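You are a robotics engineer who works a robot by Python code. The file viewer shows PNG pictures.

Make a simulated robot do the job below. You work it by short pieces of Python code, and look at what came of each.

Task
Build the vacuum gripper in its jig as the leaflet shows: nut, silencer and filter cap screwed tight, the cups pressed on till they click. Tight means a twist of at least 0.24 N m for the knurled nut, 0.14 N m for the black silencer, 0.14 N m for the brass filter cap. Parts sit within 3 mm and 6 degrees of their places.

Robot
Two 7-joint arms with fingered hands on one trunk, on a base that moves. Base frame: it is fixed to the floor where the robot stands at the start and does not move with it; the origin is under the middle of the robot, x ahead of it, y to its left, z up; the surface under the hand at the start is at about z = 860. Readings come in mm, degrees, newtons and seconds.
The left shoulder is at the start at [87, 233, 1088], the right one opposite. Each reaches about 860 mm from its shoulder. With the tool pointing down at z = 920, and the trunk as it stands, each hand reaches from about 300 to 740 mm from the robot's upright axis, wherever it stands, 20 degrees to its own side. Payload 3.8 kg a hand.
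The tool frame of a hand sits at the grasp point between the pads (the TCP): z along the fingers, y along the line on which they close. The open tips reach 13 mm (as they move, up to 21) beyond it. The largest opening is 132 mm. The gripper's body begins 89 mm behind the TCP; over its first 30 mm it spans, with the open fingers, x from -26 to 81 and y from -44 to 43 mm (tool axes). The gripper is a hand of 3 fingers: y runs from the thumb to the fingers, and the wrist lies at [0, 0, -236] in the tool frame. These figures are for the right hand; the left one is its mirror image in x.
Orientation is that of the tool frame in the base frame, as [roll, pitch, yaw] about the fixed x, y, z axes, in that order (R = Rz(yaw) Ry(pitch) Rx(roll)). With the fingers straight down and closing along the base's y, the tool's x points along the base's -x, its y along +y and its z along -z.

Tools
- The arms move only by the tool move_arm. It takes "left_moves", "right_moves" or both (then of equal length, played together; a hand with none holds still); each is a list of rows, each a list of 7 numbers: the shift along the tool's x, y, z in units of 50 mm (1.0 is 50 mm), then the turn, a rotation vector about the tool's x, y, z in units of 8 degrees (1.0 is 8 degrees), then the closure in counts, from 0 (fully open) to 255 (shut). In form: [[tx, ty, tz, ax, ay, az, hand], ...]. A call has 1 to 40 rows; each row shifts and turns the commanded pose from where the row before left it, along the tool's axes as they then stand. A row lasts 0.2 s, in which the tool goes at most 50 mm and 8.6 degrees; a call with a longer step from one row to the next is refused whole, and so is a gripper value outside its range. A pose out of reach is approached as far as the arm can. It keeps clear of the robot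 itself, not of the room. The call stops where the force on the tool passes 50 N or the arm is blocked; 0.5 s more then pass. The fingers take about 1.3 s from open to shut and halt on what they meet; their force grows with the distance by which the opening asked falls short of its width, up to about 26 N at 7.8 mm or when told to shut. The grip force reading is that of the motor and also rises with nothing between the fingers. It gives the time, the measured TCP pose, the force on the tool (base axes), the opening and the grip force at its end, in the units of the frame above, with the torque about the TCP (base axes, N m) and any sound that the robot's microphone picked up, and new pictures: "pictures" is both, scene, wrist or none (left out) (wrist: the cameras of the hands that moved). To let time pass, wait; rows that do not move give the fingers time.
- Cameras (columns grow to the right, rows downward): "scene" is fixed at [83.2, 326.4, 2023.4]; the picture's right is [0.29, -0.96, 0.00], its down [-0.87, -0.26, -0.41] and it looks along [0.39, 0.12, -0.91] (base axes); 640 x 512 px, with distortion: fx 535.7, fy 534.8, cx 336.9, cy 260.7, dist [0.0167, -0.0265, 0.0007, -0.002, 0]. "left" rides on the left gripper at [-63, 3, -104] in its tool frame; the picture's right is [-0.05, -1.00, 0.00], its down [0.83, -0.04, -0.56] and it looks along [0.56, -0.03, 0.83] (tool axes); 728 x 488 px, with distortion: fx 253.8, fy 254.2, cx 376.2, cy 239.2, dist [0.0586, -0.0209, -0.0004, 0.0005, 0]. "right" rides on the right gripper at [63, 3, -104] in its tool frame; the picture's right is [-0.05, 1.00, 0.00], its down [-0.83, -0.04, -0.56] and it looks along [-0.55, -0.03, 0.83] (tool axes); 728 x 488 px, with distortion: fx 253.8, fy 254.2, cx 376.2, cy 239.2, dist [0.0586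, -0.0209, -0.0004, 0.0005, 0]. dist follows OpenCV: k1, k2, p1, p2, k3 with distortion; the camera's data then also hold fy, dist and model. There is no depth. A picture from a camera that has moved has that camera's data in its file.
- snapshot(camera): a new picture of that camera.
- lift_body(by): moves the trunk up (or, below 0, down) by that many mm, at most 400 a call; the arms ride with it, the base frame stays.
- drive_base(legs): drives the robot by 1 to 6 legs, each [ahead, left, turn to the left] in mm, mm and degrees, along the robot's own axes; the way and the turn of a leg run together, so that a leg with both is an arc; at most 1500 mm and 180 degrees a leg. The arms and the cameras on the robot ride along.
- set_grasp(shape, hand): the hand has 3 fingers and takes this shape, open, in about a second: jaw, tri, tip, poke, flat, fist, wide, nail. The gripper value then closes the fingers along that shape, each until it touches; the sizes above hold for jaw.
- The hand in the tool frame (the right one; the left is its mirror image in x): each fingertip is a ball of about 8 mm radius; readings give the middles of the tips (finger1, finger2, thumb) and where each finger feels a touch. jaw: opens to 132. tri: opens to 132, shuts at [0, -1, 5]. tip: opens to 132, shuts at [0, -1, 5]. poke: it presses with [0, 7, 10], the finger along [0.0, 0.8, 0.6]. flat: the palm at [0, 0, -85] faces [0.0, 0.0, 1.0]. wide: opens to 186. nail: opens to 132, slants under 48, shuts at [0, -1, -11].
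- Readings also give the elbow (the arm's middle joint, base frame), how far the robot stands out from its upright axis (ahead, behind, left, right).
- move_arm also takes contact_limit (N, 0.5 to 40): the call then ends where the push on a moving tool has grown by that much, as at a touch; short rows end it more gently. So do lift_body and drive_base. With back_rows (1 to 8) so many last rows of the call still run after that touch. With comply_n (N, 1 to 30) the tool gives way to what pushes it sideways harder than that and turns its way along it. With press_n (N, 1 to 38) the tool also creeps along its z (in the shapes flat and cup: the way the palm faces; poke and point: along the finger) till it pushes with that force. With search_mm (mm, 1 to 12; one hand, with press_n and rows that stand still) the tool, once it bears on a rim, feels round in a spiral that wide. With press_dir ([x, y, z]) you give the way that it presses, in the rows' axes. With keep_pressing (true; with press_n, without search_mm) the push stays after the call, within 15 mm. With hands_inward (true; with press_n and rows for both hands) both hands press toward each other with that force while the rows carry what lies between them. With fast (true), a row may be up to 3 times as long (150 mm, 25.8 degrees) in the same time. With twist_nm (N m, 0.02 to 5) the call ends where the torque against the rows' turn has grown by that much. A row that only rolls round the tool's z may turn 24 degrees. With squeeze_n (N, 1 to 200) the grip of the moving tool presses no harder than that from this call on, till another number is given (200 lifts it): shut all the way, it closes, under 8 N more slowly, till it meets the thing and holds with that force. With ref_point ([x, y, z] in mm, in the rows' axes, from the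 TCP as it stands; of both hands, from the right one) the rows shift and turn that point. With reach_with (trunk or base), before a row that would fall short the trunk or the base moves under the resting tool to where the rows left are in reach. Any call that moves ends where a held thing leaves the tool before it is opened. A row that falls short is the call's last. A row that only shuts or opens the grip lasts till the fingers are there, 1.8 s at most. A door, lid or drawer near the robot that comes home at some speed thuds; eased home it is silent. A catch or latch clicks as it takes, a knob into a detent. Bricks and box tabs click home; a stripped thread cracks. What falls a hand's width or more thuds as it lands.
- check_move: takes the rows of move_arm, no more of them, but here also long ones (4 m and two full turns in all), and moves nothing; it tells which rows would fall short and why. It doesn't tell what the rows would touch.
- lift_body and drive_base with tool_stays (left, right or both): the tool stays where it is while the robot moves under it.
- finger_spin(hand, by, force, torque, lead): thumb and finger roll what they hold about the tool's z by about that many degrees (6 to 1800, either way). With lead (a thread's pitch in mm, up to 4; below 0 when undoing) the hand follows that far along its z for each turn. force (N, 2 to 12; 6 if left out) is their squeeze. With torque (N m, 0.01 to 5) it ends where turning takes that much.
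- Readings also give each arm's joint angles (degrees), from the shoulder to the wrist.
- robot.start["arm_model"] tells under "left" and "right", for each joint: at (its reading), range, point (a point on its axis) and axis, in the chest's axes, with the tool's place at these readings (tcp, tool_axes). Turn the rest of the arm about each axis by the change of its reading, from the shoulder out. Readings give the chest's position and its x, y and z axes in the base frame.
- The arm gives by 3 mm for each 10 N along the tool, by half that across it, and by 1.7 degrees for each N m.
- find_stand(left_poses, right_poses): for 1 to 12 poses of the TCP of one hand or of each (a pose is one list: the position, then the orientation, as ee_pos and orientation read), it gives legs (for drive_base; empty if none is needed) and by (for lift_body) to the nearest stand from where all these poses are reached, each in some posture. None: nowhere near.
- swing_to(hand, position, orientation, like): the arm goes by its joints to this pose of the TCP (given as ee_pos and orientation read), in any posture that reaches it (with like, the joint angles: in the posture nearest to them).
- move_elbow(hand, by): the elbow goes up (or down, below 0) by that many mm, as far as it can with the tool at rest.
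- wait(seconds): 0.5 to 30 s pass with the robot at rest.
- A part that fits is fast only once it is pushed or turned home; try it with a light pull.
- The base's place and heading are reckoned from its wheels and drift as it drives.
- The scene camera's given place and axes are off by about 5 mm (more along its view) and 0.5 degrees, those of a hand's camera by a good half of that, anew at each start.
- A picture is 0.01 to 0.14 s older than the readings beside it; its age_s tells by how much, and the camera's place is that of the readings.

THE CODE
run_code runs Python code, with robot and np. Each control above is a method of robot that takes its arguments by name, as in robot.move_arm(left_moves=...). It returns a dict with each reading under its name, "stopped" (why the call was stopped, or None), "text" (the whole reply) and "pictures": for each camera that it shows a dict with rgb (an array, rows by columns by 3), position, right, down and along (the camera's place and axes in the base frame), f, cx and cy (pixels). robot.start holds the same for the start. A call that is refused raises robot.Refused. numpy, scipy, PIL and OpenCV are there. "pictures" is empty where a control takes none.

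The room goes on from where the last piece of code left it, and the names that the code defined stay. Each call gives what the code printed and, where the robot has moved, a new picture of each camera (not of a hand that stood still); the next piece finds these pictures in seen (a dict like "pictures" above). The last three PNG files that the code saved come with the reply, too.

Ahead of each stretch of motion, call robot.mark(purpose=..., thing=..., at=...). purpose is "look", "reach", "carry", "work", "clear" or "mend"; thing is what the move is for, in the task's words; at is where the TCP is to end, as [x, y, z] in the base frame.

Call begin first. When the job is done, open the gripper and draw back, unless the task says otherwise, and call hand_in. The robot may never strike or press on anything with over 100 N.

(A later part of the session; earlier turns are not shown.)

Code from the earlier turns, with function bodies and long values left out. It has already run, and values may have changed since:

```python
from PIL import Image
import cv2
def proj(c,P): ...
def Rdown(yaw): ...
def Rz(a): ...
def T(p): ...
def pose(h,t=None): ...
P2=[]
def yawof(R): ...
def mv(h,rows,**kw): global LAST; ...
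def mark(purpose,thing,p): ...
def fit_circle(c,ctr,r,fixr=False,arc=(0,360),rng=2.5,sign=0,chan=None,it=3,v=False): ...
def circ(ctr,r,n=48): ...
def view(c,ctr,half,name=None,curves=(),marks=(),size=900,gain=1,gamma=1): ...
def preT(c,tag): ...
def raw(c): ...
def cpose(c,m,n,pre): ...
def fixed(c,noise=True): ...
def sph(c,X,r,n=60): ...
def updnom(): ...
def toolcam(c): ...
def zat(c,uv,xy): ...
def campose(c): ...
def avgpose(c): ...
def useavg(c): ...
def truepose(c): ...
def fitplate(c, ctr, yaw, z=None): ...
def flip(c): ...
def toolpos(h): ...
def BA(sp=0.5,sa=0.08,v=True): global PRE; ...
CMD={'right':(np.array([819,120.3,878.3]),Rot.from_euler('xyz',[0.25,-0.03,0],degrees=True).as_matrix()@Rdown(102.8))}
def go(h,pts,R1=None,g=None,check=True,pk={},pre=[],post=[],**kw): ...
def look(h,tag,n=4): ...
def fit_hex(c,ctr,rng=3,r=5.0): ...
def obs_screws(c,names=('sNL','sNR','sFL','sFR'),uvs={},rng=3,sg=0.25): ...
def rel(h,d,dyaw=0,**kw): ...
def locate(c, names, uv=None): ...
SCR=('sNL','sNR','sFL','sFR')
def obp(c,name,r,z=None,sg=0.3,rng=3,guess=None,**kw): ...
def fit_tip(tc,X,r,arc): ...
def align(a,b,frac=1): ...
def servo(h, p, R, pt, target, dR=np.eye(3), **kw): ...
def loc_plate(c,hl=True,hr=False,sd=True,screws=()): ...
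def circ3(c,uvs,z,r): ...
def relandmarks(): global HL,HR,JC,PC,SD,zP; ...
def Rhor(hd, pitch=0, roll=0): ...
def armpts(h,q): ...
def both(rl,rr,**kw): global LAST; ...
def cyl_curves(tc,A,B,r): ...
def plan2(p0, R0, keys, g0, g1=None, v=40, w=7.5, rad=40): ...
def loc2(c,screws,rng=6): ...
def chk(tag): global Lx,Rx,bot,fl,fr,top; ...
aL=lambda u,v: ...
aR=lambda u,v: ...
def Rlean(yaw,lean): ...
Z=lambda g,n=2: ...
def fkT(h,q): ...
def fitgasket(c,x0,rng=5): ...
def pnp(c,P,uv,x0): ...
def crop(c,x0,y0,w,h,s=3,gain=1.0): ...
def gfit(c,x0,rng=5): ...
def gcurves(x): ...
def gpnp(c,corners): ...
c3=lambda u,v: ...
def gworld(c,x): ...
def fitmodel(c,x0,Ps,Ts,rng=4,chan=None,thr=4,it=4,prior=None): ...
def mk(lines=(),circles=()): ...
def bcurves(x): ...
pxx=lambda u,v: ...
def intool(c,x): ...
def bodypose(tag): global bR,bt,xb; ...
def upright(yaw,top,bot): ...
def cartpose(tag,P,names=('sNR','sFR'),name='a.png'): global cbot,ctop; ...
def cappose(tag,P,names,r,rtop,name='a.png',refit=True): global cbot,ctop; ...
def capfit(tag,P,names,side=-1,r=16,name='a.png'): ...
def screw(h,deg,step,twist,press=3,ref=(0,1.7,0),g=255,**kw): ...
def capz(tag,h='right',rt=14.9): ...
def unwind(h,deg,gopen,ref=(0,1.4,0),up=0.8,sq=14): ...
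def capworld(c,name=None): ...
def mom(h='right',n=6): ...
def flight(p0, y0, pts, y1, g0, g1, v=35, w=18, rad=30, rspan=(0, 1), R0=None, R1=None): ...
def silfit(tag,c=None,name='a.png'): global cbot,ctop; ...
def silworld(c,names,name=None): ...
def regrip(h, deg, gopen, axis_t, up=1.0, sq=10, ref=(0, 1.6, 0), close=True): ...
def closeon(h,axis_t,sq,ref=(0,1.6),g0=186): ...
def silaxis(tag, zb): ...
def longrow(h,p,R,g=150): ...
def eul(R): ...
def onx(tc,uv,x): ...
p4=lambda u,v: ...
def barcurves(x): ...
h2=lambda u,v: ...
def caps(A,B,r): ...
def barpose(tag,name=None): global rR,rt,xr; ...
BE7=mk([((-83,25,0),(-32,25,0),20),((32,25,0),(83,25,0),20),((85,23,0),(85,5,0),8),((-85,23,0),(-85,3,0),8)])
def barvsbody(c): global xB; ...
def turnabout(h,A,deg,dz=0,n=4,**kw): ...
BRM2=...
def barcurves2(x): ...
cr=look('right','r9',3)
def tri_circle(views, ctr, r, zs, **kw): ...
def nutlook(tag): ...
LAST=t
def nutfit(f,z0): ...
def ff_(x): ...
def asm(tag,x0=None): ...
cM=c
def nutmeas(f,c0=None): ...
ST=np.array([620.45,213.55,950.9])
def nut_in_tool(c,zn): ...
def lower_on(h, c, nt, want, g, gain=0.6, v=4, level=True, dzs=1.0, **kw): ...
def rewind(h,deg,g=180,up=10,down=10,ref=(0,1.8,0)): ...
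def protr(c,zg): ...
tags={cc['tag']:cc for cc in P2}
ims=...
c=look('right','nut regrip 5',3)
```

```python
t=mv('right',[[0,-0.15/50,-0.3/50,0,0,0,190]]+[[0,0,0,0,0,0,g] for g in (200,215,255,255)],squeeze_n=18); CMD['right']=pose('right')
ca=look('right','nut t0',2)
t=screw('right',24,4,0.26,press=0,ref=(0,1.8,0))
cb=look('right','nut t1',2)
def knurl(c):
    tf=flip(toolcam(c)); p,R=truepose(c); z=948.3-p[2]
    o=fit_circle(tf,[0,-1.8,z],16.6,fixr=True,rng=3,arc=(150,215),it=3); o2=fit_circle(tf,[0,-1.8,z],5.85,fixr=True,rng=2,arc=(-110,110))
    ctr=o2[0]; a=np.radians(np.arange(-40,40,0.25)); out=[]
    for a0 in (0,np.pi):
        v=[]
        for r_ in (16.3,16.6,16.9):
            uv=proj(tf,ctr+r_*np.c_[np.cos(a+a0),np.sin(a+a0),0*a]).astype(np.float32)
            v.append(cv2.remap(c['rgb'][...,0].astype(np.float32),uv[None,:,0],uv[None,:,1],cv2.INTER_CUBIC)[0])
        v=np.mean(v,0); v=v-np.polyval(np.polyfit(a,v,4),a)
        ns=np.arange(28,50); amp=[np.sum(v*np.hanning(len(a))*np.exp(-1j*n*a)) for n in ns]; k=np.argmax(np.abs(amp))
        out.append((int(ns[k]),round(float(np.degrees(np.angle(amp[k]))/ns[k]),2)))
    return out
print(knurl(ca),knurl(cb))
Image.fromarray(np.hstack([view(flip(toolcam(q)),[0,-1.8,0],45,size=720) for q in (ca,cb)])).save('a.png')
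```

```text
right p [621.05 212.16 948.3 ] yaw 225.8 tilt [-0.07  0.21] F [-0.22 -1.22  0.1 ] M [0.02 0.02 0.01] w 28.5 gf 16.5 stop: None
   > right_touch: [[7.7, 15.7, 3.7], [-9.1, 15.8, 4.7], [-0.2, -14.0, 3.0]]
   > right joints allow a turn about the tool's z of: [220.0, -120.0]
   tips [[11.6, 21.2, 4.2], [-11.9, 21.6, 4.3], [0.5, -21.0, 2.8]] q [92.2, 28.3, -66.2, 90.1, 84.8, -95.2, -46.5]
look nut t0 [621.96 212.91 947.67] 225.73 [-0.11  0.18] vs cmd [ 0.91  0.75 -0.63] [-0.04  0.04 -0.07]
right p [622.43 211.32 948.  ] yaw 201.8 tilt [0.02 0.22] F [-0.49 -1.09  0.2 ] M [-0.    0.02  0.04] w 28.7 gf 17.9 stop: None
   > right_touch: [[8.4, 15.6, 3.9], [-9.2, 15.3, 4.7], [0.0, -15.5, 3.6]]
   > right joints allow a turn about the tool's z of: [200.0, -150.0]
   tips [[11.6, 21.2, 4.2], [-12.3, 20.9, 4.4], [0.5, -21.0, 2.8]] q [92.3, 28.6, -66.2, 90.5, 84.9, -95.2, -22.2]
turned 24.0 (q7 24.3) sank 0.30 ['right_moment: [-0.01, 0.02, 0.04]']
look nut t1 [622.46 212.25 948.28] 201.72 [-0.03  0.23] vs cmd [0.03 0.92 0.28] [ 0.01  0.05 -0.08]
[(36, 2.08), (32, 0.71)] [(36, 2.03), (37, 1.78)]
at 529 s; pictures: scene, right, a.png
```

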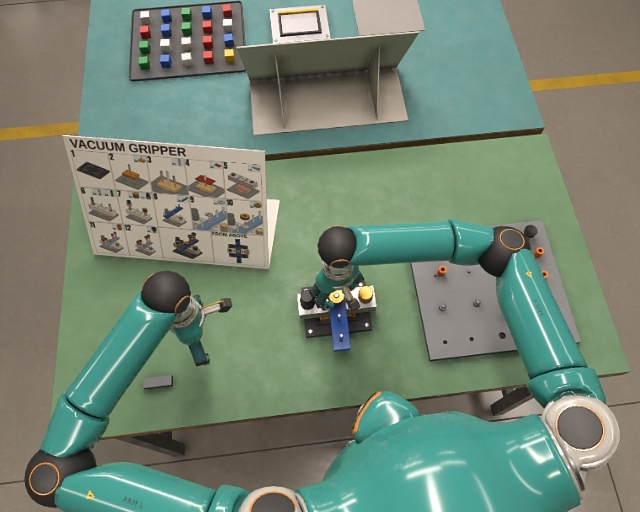

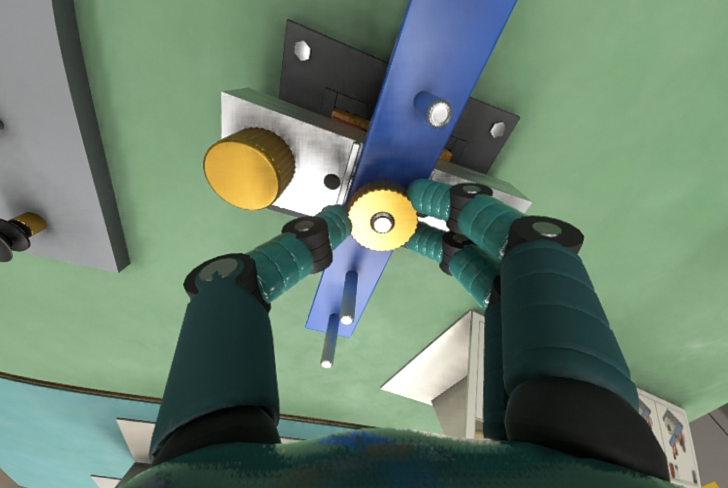

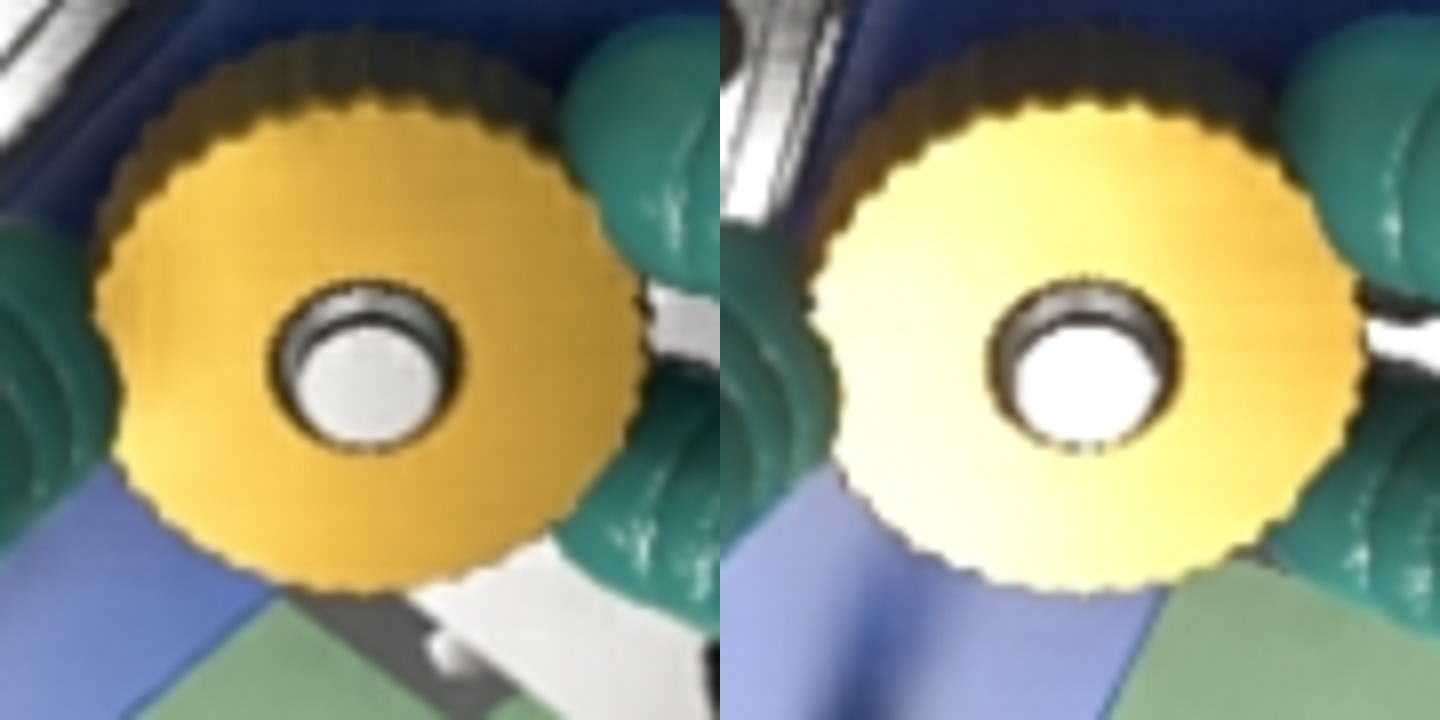

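```python
def screw2(h,deg,step,twist,lead=1.7,ref=(0,1.8,0),**kw):
    n=int(round(abs(deg)/step)); z0=pose(h)[0][2]; y0=yawof(pose(h)[1])
    rows=[[0,0,0,0,0,deg/n/8,255]]*n
    if step<=8.5: rows=[[0,0,lead*deg/n/360/50,0,0,deg/n/8,255]]*n
    t=mv(h,rows,twist_nm=twist,ref_point=list(ref),**kw); CMD[h]=pose(h)
    print('turned %.1f sank %.2f'%((y0-yawof(pose(h)[1])+10)%360-10,z0-pose(h)[0][2]),'Mz',t[h+'_moment'][2],[l for l in t['text'].split('\n') if 'heard' in l]); return t
t=screw2('right',170,5,0.18)
cb=look('right','nut t2',2); print(knurl(cb))
view(flip(toolcam(cb)),[0,-1.8,0],45,'a.png',size=720)
```

```text
right p [617.96 212.12 946.  ] yaw 108.8 tilt [-0.13  0.06] F [-0.84 -0.17 -0.7 ] M [-0.01 -0.03  0.13] w 28.4 gf 18.2 stop: stopped in row 20 (right hand): the torque grew by the amount asked; the commanded pose is now the measured one
   > right_touch: [[7.7, 15.5, 3.7], [-9.5, 14.4, 5.4], [1.0, -14.4, 2.9]]
   > right joints allow a turn about the tool's z of: [100.0, -240.0]
   > stopped in row 20 (right hand): the torque grew by the amount asked; the commanded pose is now the measured one
   tips [[11.6, 21.2, 4.2], [-11.9, 19.4, 5.2], [0.5, -21.0, 2.8]] q [89.6, 27.0, -62.6, 90.7, 82.1, -98.5, 70.7]
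turned 93.0 sank 2.00 Mz 0.13 []
look nut t2 [618.38 212.38 946.12] 108.80 [-0.07  0.13] vs cmd [0.42 0.26 0.12] [ 0.07 -0.06 -0.  ]
[(38, 1.85), (49, 0.44)]
a.png origin (337, 177) scale 8
at 534 s; pictures: scene, right, a.png
```

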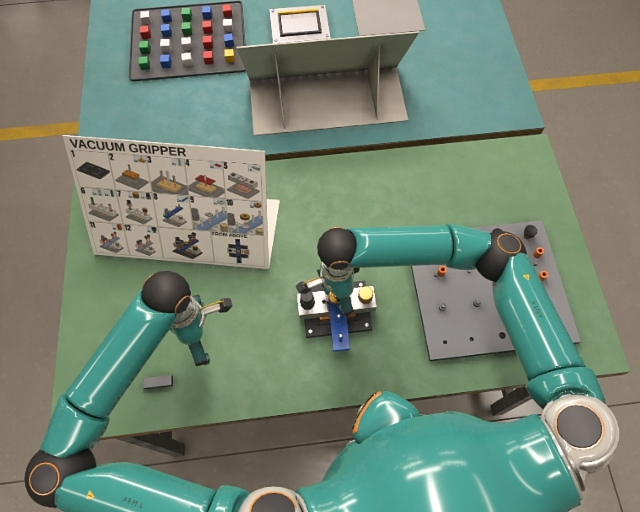

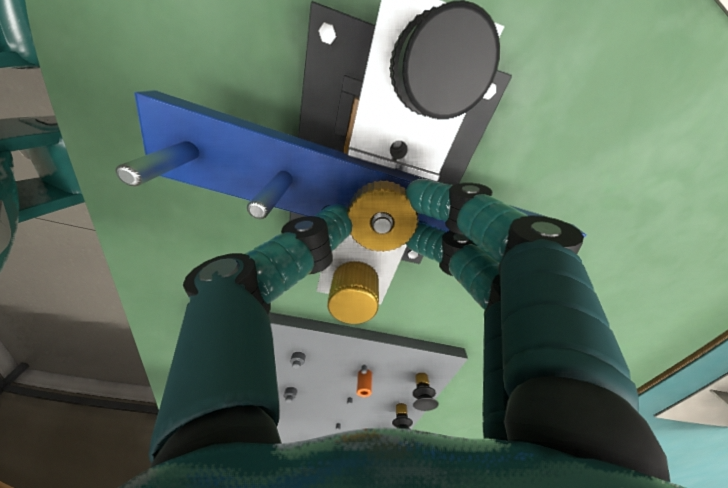

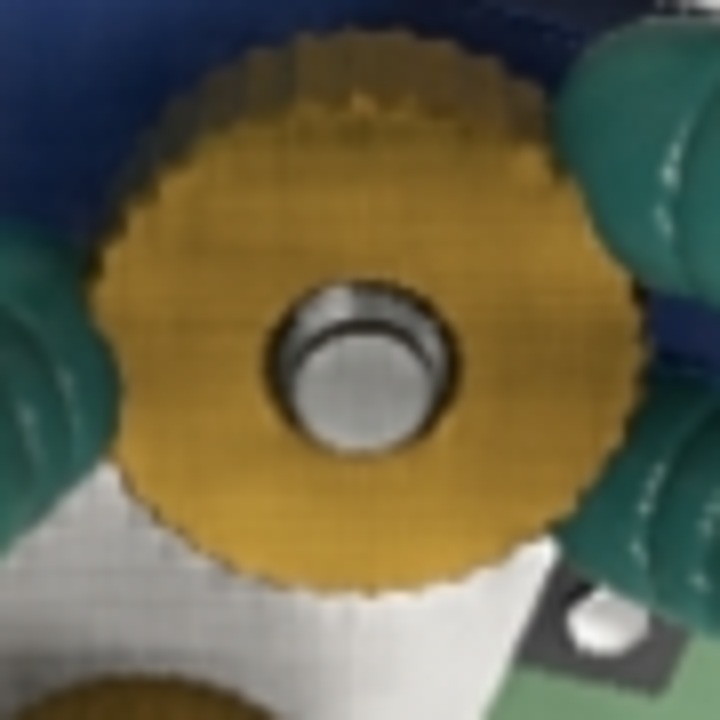

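```python
def tstep(h,deg,n=3,ref=(0,1.8,0),**kw):
    global LAST
    t=robot.move_arm(**{h+'_moves':[[0,0,0,0,0,deg/n/8,255]]*n},ref_point=list(ref),**kw); LAST=t; CMD[h]=pose(h)
    print('yaw %.1f'%yawof(pose(h)[1]),'M',t[h+'_moment'],'F',t[h+'_ft_force'],'w',t[h+'_gripper_width'],t[h+'_grip_force'],t[h+'_fingertips'],t['stopped'],[l for l in t['text'].split('\n') if 'heard' in l]); return t[h+'_moment'][2]
m=tstep('right',7,squeeze_n=24)
if m<0.24: m=tstep('right',6)
cb=look('right','nut t3',2); print(knurl(cb))
Image.fromarray(cb['rgb']).resize((1456,976),Image.BICUBIC).save('b.png')
```

```text
yaw 102.3 M [-0.01, -0.01, 0.27] F [-1.4, -2.6, 0.0] w 28.1 23.6 [[12.2, 20.2, 4.1], [-11.9, 19.4, 5.2], [0.5, -21.0, 2.8]] None []
look nut t3 [618.42 213.2  946.47] 102.30 [-0.05  0.18] vs cmd [0.52 0.71 0.47] [ 0.11 -0.07  0.  ]
[(36, 0.03), (35, 2.15)]
at 535 s; pictures: scene, right, b.png
```

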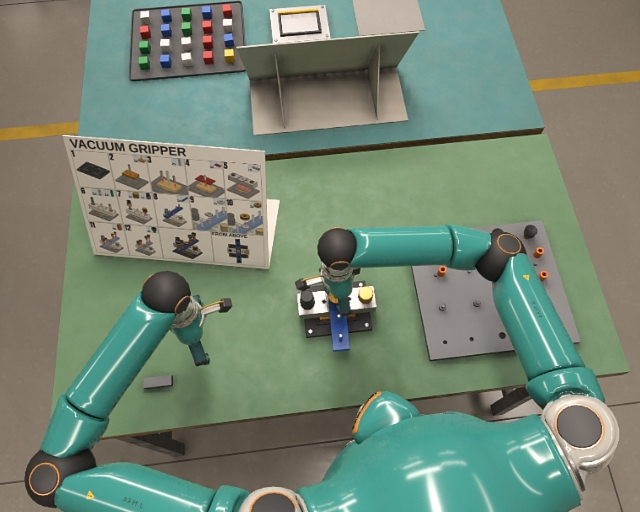

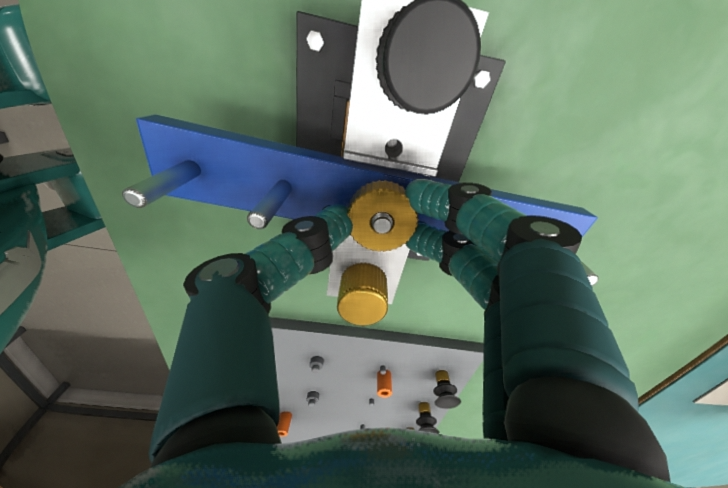

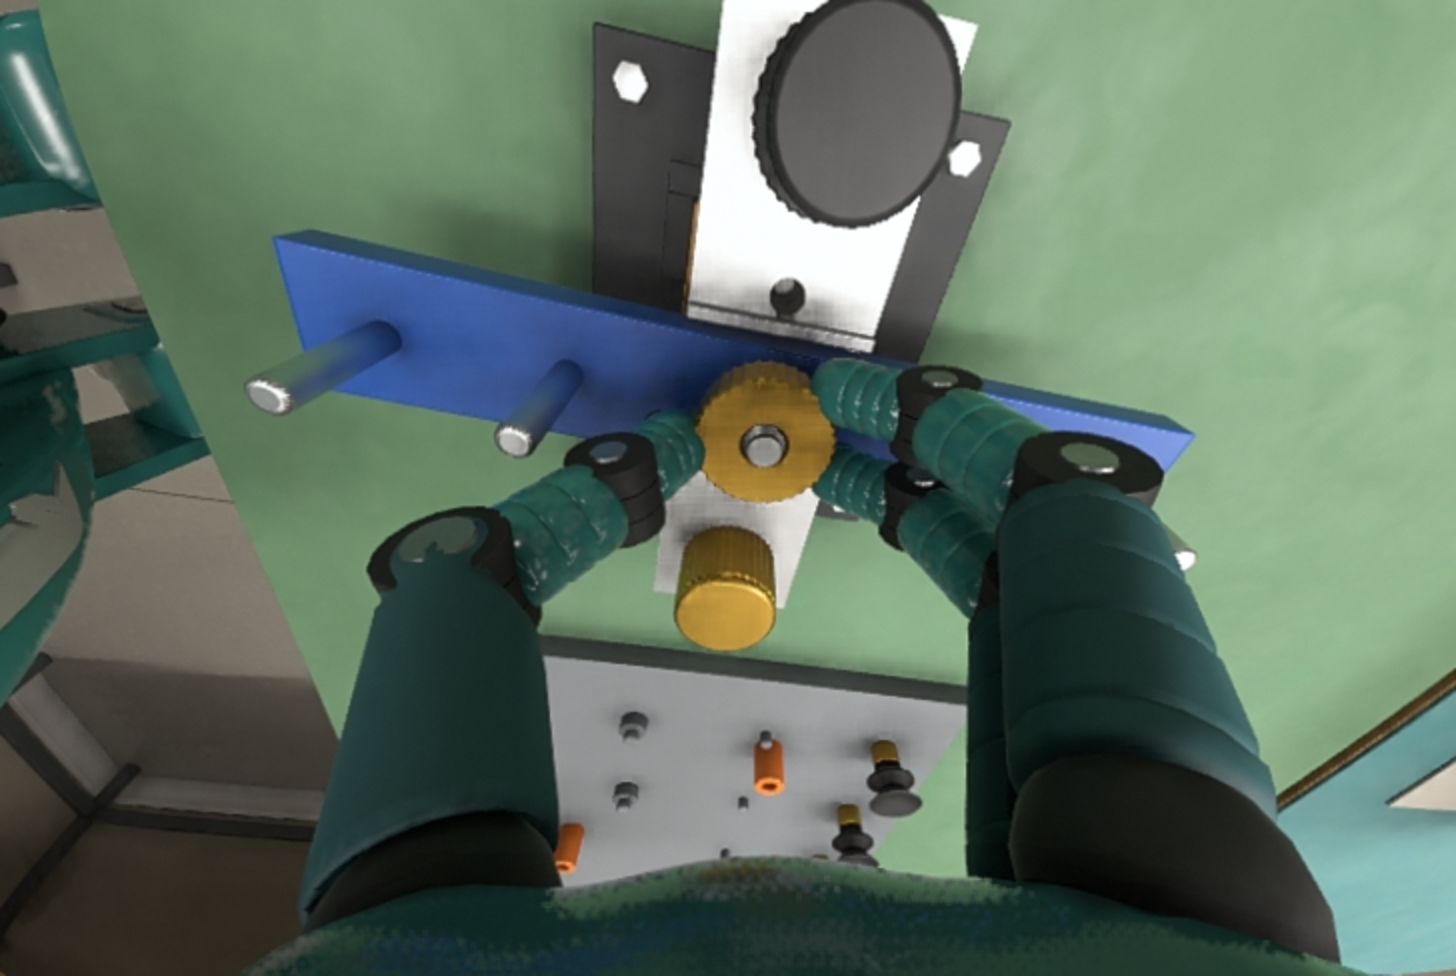

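```python
m=tstep('right',4.5)
t=robot.wait(seconds=0.5); LAST=t; print(t['right_moment'],t['right_mean force'],t['right_touch'])
cb=look('right','nut t4',2); print(knurl(cb))
f=fixed(cb)
xb,res,n=fitmodel(f,[620.3,213,929.2,0,0,178],*BRM2,rng=4,chan=(0,-1,1),prior=[2,2,.3,.3,.3,3]); print('bar',xb,res,n)
view(f,[370,190],(280,160),'c.png',curves=barcurves2(xb),size=1120,gain=1.2)
```

```text
yaw 97.8 M [0.01, 0.01, 0.33] F [-2.1, -1.4, 0.4] w 28.1 23.8 [[12.2, 20.2, 4.1], [-11.9, 19.4, 5.2], [0.5, -21.0, 2.8]] None []
[0.01, -0.02, 0.31] [-2.65, -1.78, 0.0] [[8.7, 15.8, 3.5], [-10.0, 15.6, 5.3], [-0.2, -15.5, 3.6]]
look nut t4 [618.27 212.61 946.54] 97.61 [0.08 0.24] vs cmd [ 0.51 -0.05  0.64] [ 0.03 -0.01 -0.19]
[(37, -1.2), (36, 2.25)]
bar [621.23 212.75 929.18  -0.99  -0.45 177.87] 0.1024370075894073 109
c.png origin (90, 30) scale 2
at 536 s; pictures: scene, right, c.png
```

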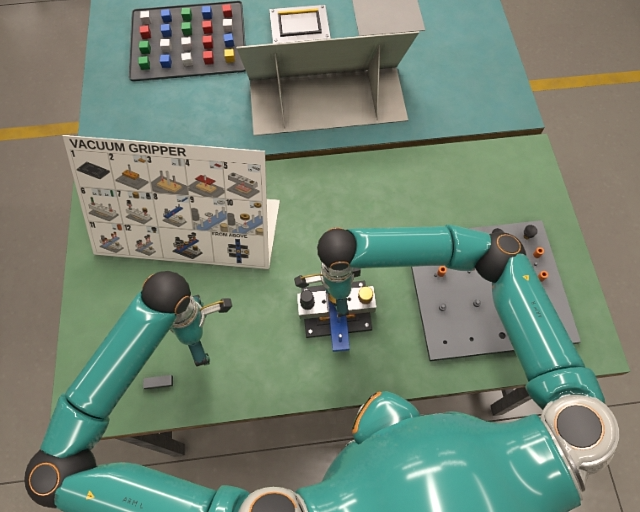

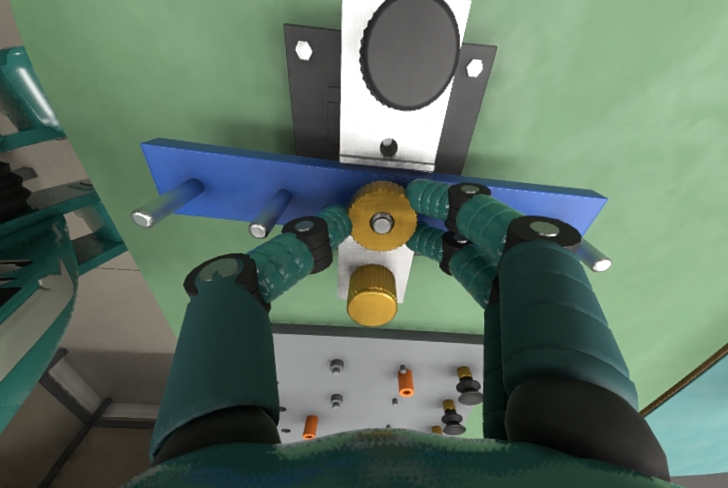

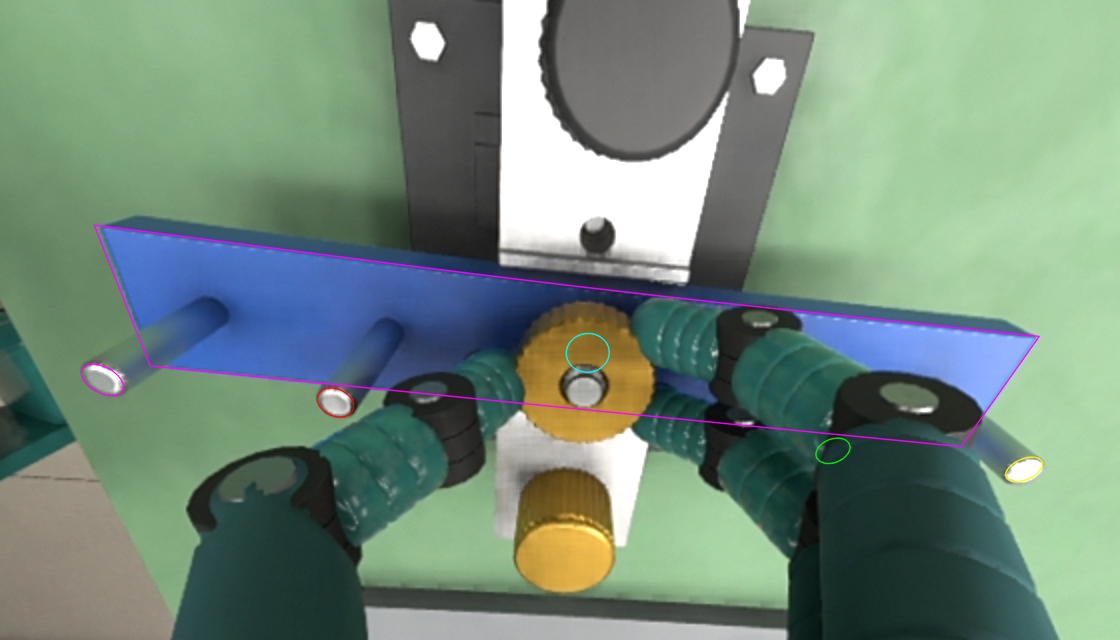

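```python
mark('clear','knurled nut',[618,212,984])
p0,R0=pose('right')
rows=[[0,0,0,0,0,0,192],[0,0,-1/50,0,0,0,190]]+[[0,0,-x/50,0,0,0,190] for x in (6,12,12,7)]
t=mv('right',rows); CMD['right']=(p0+R0@np.array([0,0,-38.]),R0)
c=look('right','nut tight',3); cNT=c
Image.fromarray(c['rgb']).resize((1456,976),Image.BICUBIC).save('b.png')
def strip(f,ctr,r,z0,z1,a0,a1,s=6):
    a=np.radians(np.arange(a0,a1,0.1)); zs=np.arange(z1,z0,-1/s)
    A_,Z_=np.meshgrid(a,zs); P=np.stack([ctr[0]+r*np.cos(A_),ctr[1]+r*np.sin(A_),Z_],-1)
    uv=proj(f,P.reshape(-1,3)).reshape(A_.shape+(2,)).astype(np.float32)
    return cv2.remap(f['rgb'],uv[...,0],uv[...,1],cv2.INTER_CUBIC)
ims=[]
for nm,u,gain in (('sil',64,5),('cap',-64,1.8)):
    for cc in (cr,tags['washer laid'],cM):
        ff=fixed(cc); x,res,n=fitmodel(ff,[620.4,212.8,916.9,0,0,90.1],*BE7,rng=4,prior=[3,3,.1,.05,.05,3])
        ctr=x[:3]+Rz(x[5])@np.array([u,0,0]); a0=(180 if u>0 else 90)+x[5]-90
        I=strip(ff,ctr,15.8,920,938,a0-10,a0+100); ims.append(np.clip(I.astype(float)*gain,0,255).astype(np.uint8))
        v=I.astype(float).mean((0,2)); a=np.radians(np.arange(len(v))*0.1); v-=np.polyval(np.polyfit(a,v,5),a)
        ns=np.arange(24,50); amp=[np.sum(v*np.hanning(len(a))*np.exp(-1j*n*(a-a.mean()))) for n in ns]; k=np.argmax(np.abs(amp))
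        print(nm,cc['tag'],np.round(x,1),ns[k],'%.1f'%(np.degrees(np.angle(amp[k]))/ns[k]))
w=min(i.shape[1] for i in ims); Image.fromarray(np.vstack([i[:,:w] for i in ims])).save('a.png')
```

```text
right p [620.83 214.12 984.6 ] yaw 97.3 tilt [-0.03  0.2 ] F [0.82 0.84 0.5 ] M [ 0.04 -0.02  0.01] w 33.6 gf 0.0 stop: None
   > right joints allow a turn about the tool's z of: [90.0, -250.0]
   tips [[12.3, 25.3, 4.5], [-12.2, 25.7, 6.1], [-0.1, -26.4, 4.0]] q [95.1, 28.9, -63.2, 90.4, 87.6, -98.9, 82.9]
look nut tight [619.69 212.98 985.31] 97.18 [0.03 0.21] vs cmd [2.02 0.56 1.31] [ 0.    0.05 -0.42]
sil r9 [619.6 212.6 916.9   0.    0.   90.1] 32 -2.4
sil washer laid [619.7 212.7 917.1   0.    0.   90.1] 32 -2.7
sil after mend [621.4 212.9 917.1   0.    0.   90.3] 32 -3.0
cap r9 [619.6 212.6 916.9   0.    0.   90.1] 33 -0.9
cap washer laid [619.7 212.7 917.1   0.    0.   90.1] 33 -1.0
cap after mend [621.4 212.9 917.1   0.    0.   90.3] 33 -1.3
at 538 s; pictures: scene, right, b.png, a.png
```

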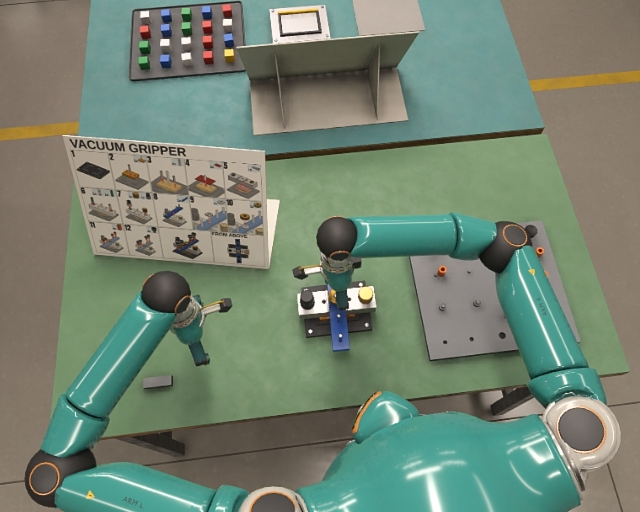

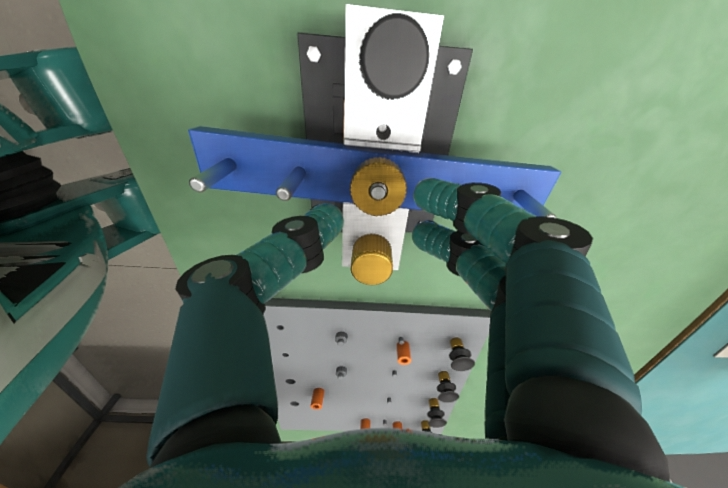

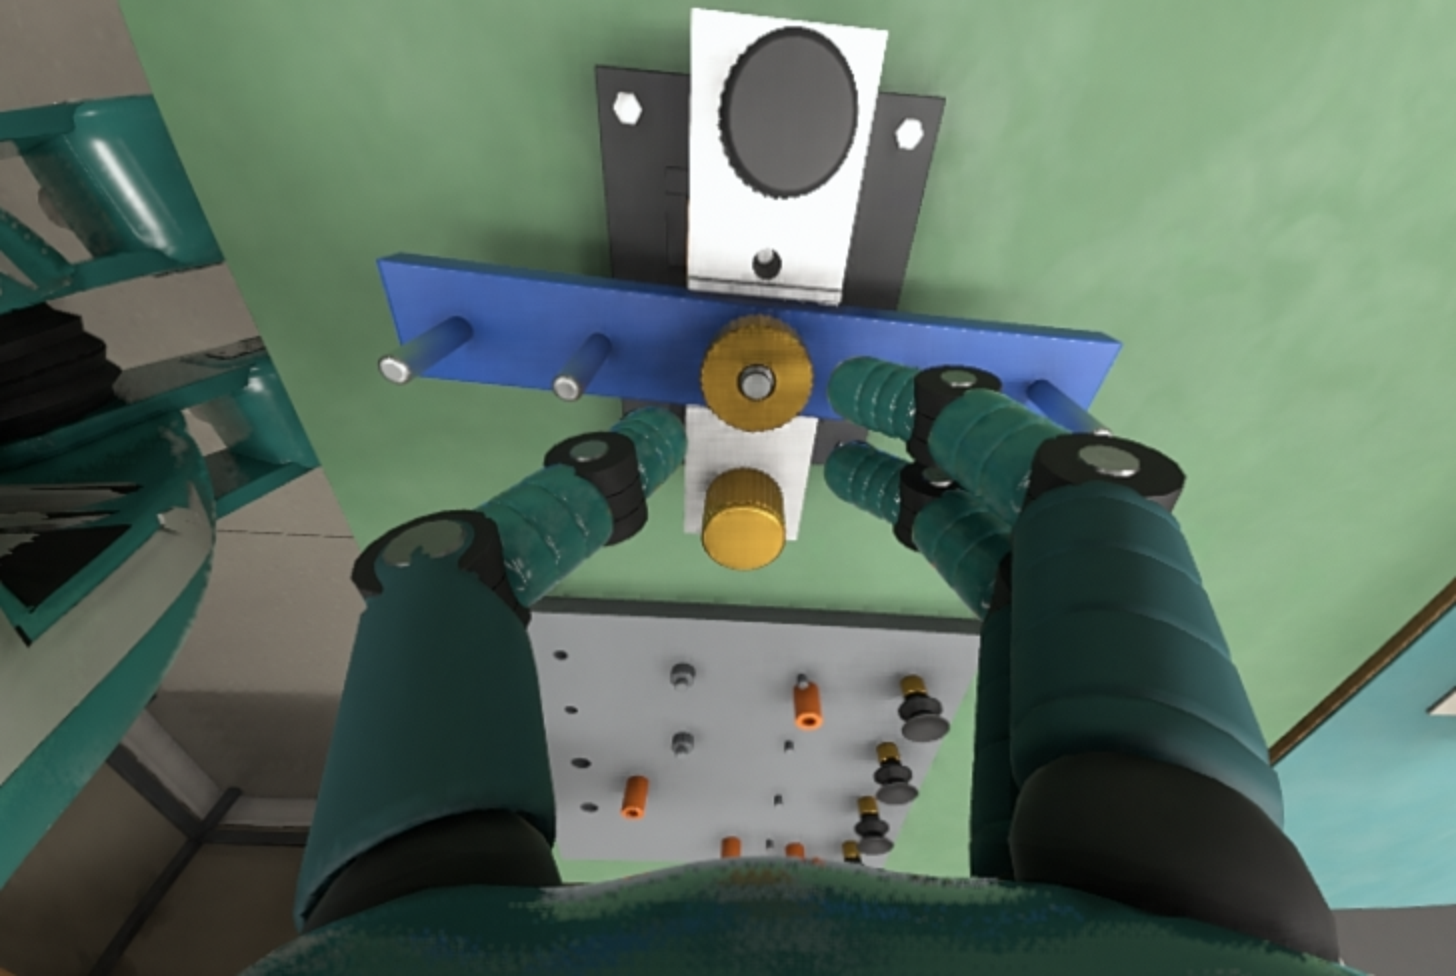

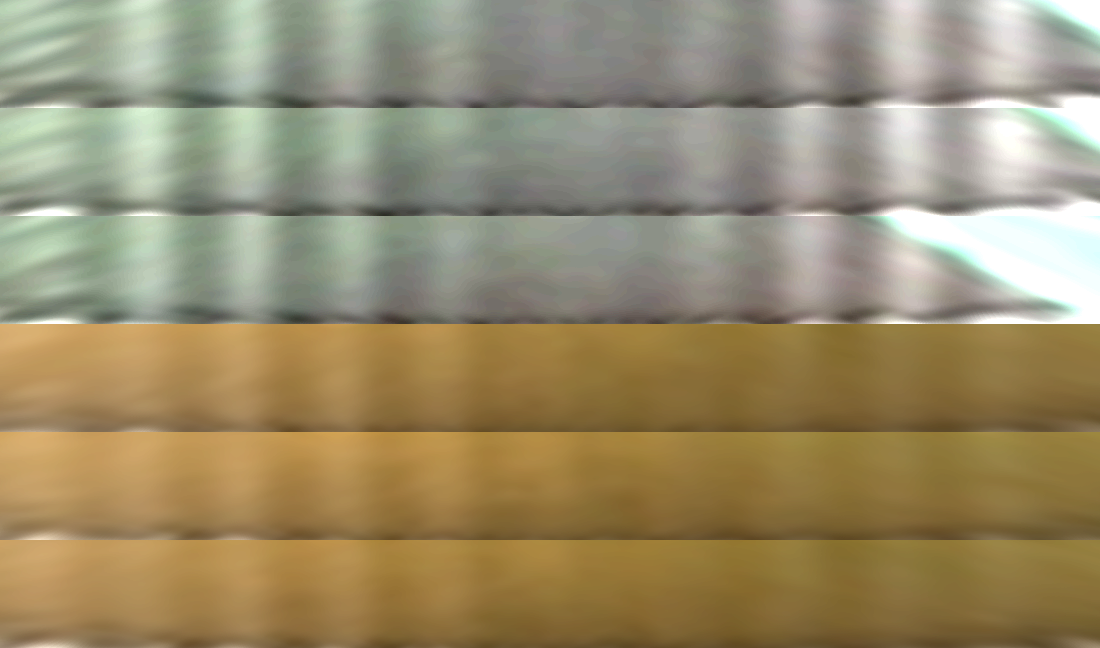

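```python
obs_screws(c,('sNL','sFL'),rng=4); locate(c,SCR); f=fixed(c)
xb,res,n=fitmodel(f,[620.8,213,929.2,0,0,178],*BRM2,rng=4,chan=(0,-1,1),prior=[2,2,.3,.3,.3,3]); print('bar',xb,res,n)
BE8=mk(lines=[((24,25,0),(83,25,0),20),((24,-25,0),(83,-25,0),20),((85,-23,0),(85,23,0),16),((-60,25,0),(-83,25,0),8),((-50,-25,0),(-83,-25,0),8)],circles=[((28,0,0),4.55,16)])
x,res,n=fitmodel(f,[621,213,916.9,0,0,89],*BE8,rng=4,prior=[3,3,.3,.3,.3,3]); print('body',x,res,n)
for dd in (-96,-53): print(dd,fit_circle(f,xb[:3]+Rz(xb[5]-180)@np.array([dd,0,34]),3.2,rng=2))
print('main',fit_circle(f,ST,4.1,rng=2))
view(f,[376,150],(200,150),'c.png',curves=barcurves2(xb)+bcurves(x)[:1],size=1200,gain=1.1)
view(f,[450,375],(45,55),'a.png',size=990,gain=1.5)
```

```text
nut tight sNL [-0.27 -0.04  0.  ] r 4.79 rms 0.08
nut tight sFL [-0.41 -0.02  0.  ] r 4.80 rms 0.10
n [ 0.25  0.02  0.18  0.   -0.02 -0.  ] res [-0.11 -0.05  0.24  0.1 ]
bar [621.45 213.1  929.62  -0.76  -0.38 178.18] 0.1875744864940506 123
body [620.89 212.87 917.63  -0.13  -0.15  89.3 ] 0.11179026458397291 88
-96 (array([525.35, 215.55, 963.62]), np.float64(3.1210258608890467), np.float64(0.14555878187314497))
-53 (array([568.56, 214.23, 963.62]), np.float64(3.0435505815931974), np.float64(0.10081867659106457))
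main (array([619.95, 213.61, 950.9 ]), np.float64(3.952782455731462), np.float64(0.17936604220795338))
c.png origin (176, 0) scale 3
a.png origin (405, 320) scale 9
at 538 s; pictures: c.png, a.png
```

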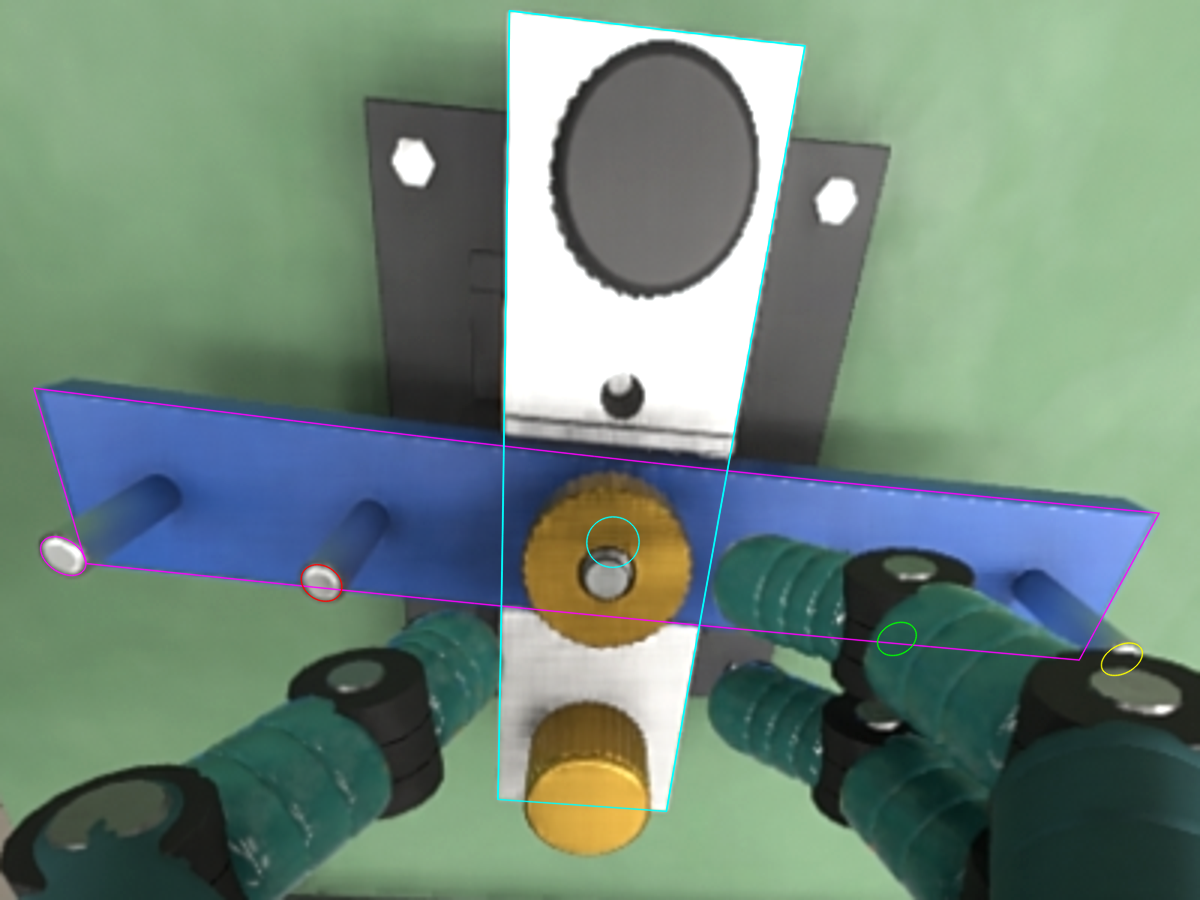

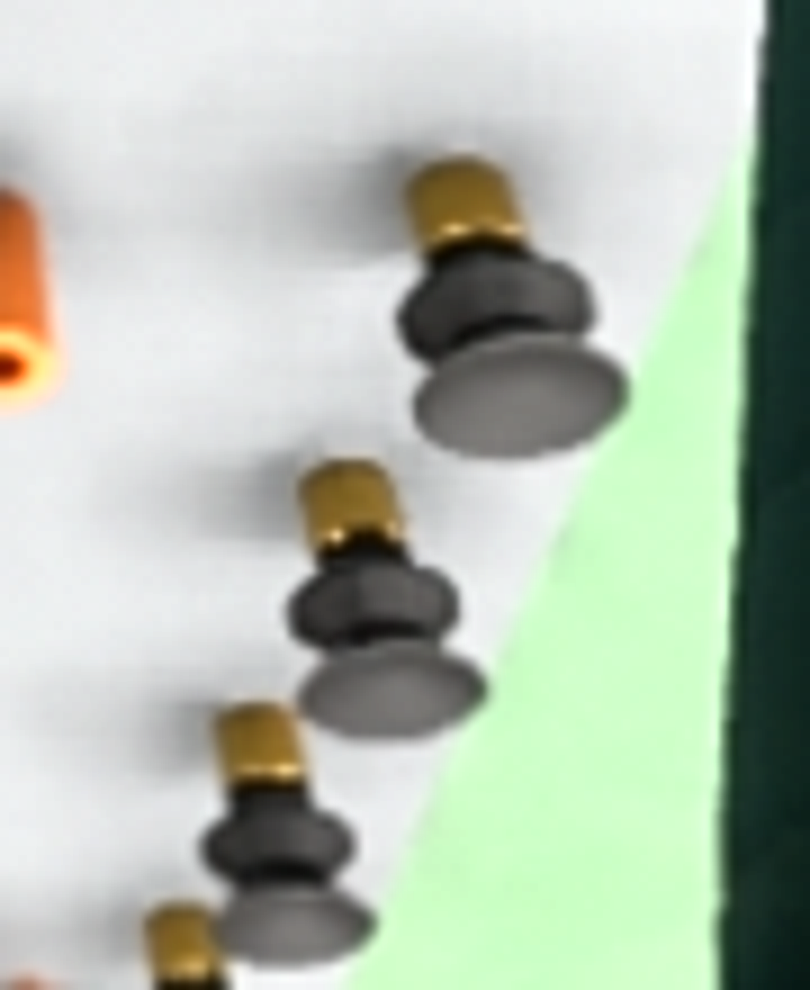

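```python
BAR=np.array([621.3,213.05,929.3,0,0,178.2]); xB=np.array([620.9,212.9,917.0,0,0,89.3])
SL={1:np.array([675.1,-40.3,897.7]),2:np.array([554.7,-169.8,897.7]),3:np.array([636.0,-269.5,897.7]),4:np.array([695.7,-277.0,897.7])}
SG_=np.array([0.2,3.1,-2.4])   # sleeve top centre in the tool frame when gripped
def sleeve_top(c,g,v=True):
    tf=flip(toolcam(c)); g=np.array(g,float)*[1,-1,-1]
    o=fit_circle(tf,g,8.8,rng=3.5,arc=(95,265),chan=(1,0,-1)); o2=fit_circle(tf,o[0],4.6,rng=2)
    if v: print('rim',np.round(o[0]*[1,-1,-1],2),'%.2f %.2f'%o[1:],'hole',np.round(o2[0]*[1,-1,-1],2),'%.2f %.2f'%o2[1:])
    view(tf,o2[0],45,'a.png',curves=[circ(o[0],o[1]),circ(o2[0],o2[1]),circ(o2[0]-[0,0,23.7],8.8)],size=810)
    return o2[0]*[1,-1,-1]
def sleeve_look(k,tag):
    c=look('right',tag,3); p,R=truepose(c); return c,sleeve_top(c,R.T@(SL[k]-p))
R1=Rdown(185); tp=SL[1]-R1@SG_; mark('reach','sleeve',tp)
p0,R0=CMD['right']
t=go('right',[(640,90,992),tp+[0,0,60],tp+[0,0,17]],R1,g=200,pk=dict(v=40,rad=50,rspan=(0,0.85)))
c,st=sleeve_look(1,'over sl1')
```

```text
right p [673.16 -43.9  912.3 ] yaw 184.7 tilt [-0.29 -0.12] F [ 0.52 -0.56 -0.5 ] M [0.01 0.03 0.  ] w 28.0 gf 0.0 stop: None
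   > right joints allow a turn about the tool's z of: [200.0, -140.0]
   tips [[12.0, 22.9, 5.1], [-12.4, 21.6, 6.3], [0.2, -22.9, 4.1]] q [72.8, 65.7, -59.0, 107.3, 85.1, -90.3, -28.5]
look over sl1 [673.35 -43.33 912.23] 184.64 [-0.24 -0.09] vs cmd [-2.22  0.04 -0.07] [-0.09  0.24 -0.36]
rim [-1.92  3.55 14.51] 8.94 0.07 hole [-2.13  3.52 14.51] 4.96 0.16
a.png origin (340, 167) scale 9
at 542 s; pictures: scene, right, a.png
```

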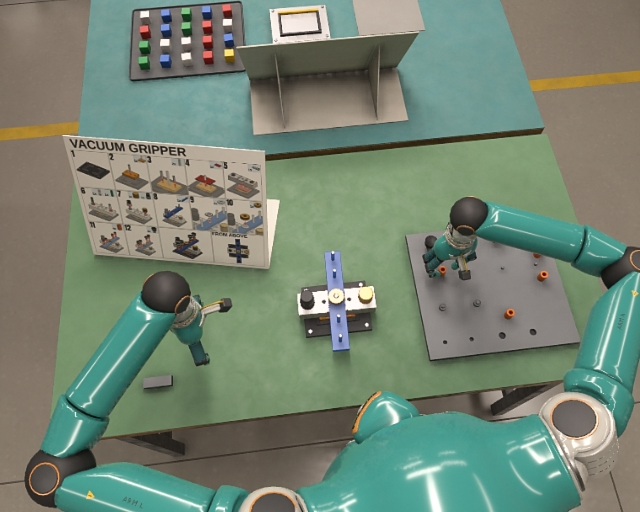

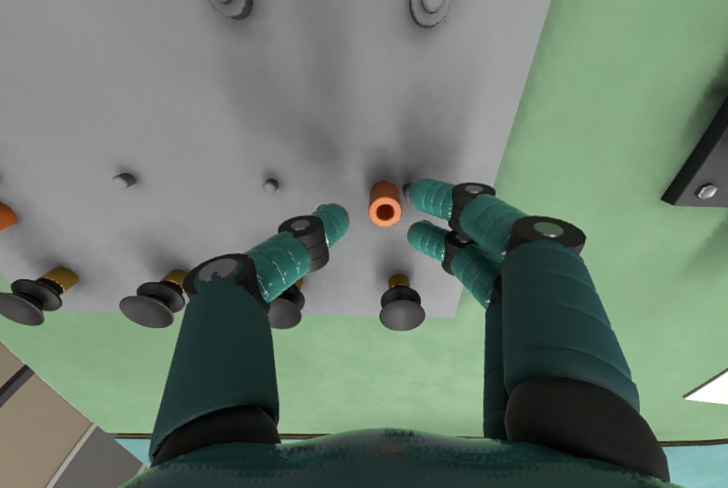

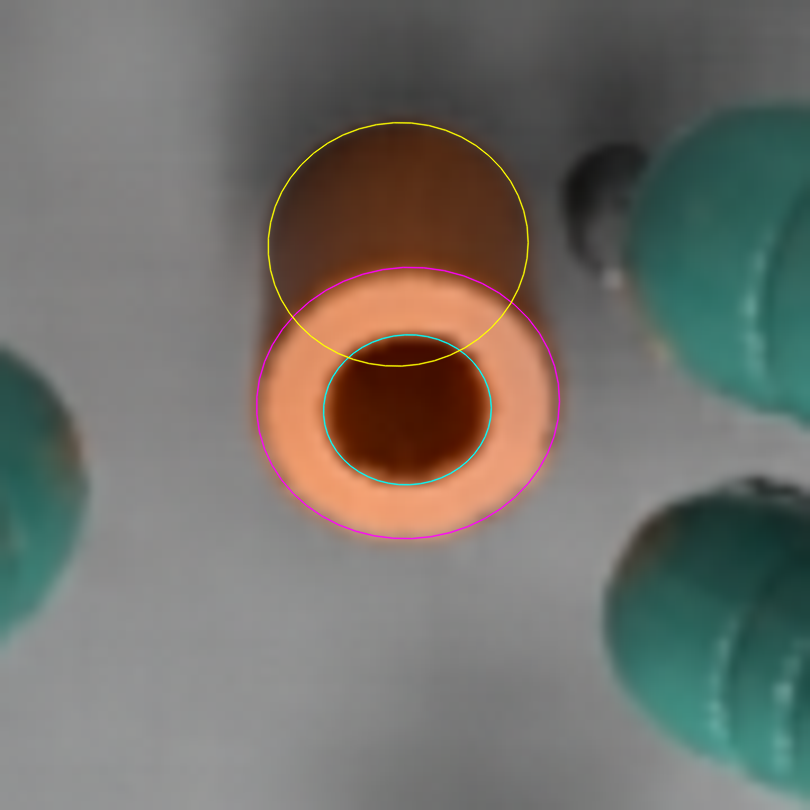

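```python
t=lower_on('right',c,st,SG_,208,gain=0.55,v=6,contact_limit=4)
c,st=sleeve_look(1,'at sl1')
```

```text
right p [676.84 -43.03 897.  ] yaw 184.7 tilt [-0.3  -0.02] F [0.04 0.09 0.  ] M [-0.   -0.01  0.  ] w 24.4 gf 0.1 stop: None
   > right joints allow a turn about the tool's z of: [200.0, -140.0]
   tips [[11.5, 19.8, 4.7], [-11.9, 20.9, 4.6], [-0.1, -21.3, 4.0]] q [71.5, 64.7, -59.7, 106.2, 83.5, -89.0, -29.1]
asked [  1.23   0.32 -16.93]
look at sl1 [676.78 -42.42 897.54] 184.62 [-0.28  0.01] vs cmd [2.21 0.6  2.24] [ 0.01  0.28 -0.02]
rim [ 0.44  3.14 -0.15] 8.96 0.05 hole [ 0.19  3.11 -0.15] 4.98 0.11
a.png origin (340, 177) scale 9
at 543 s; pictures: scene, right, a.png
```

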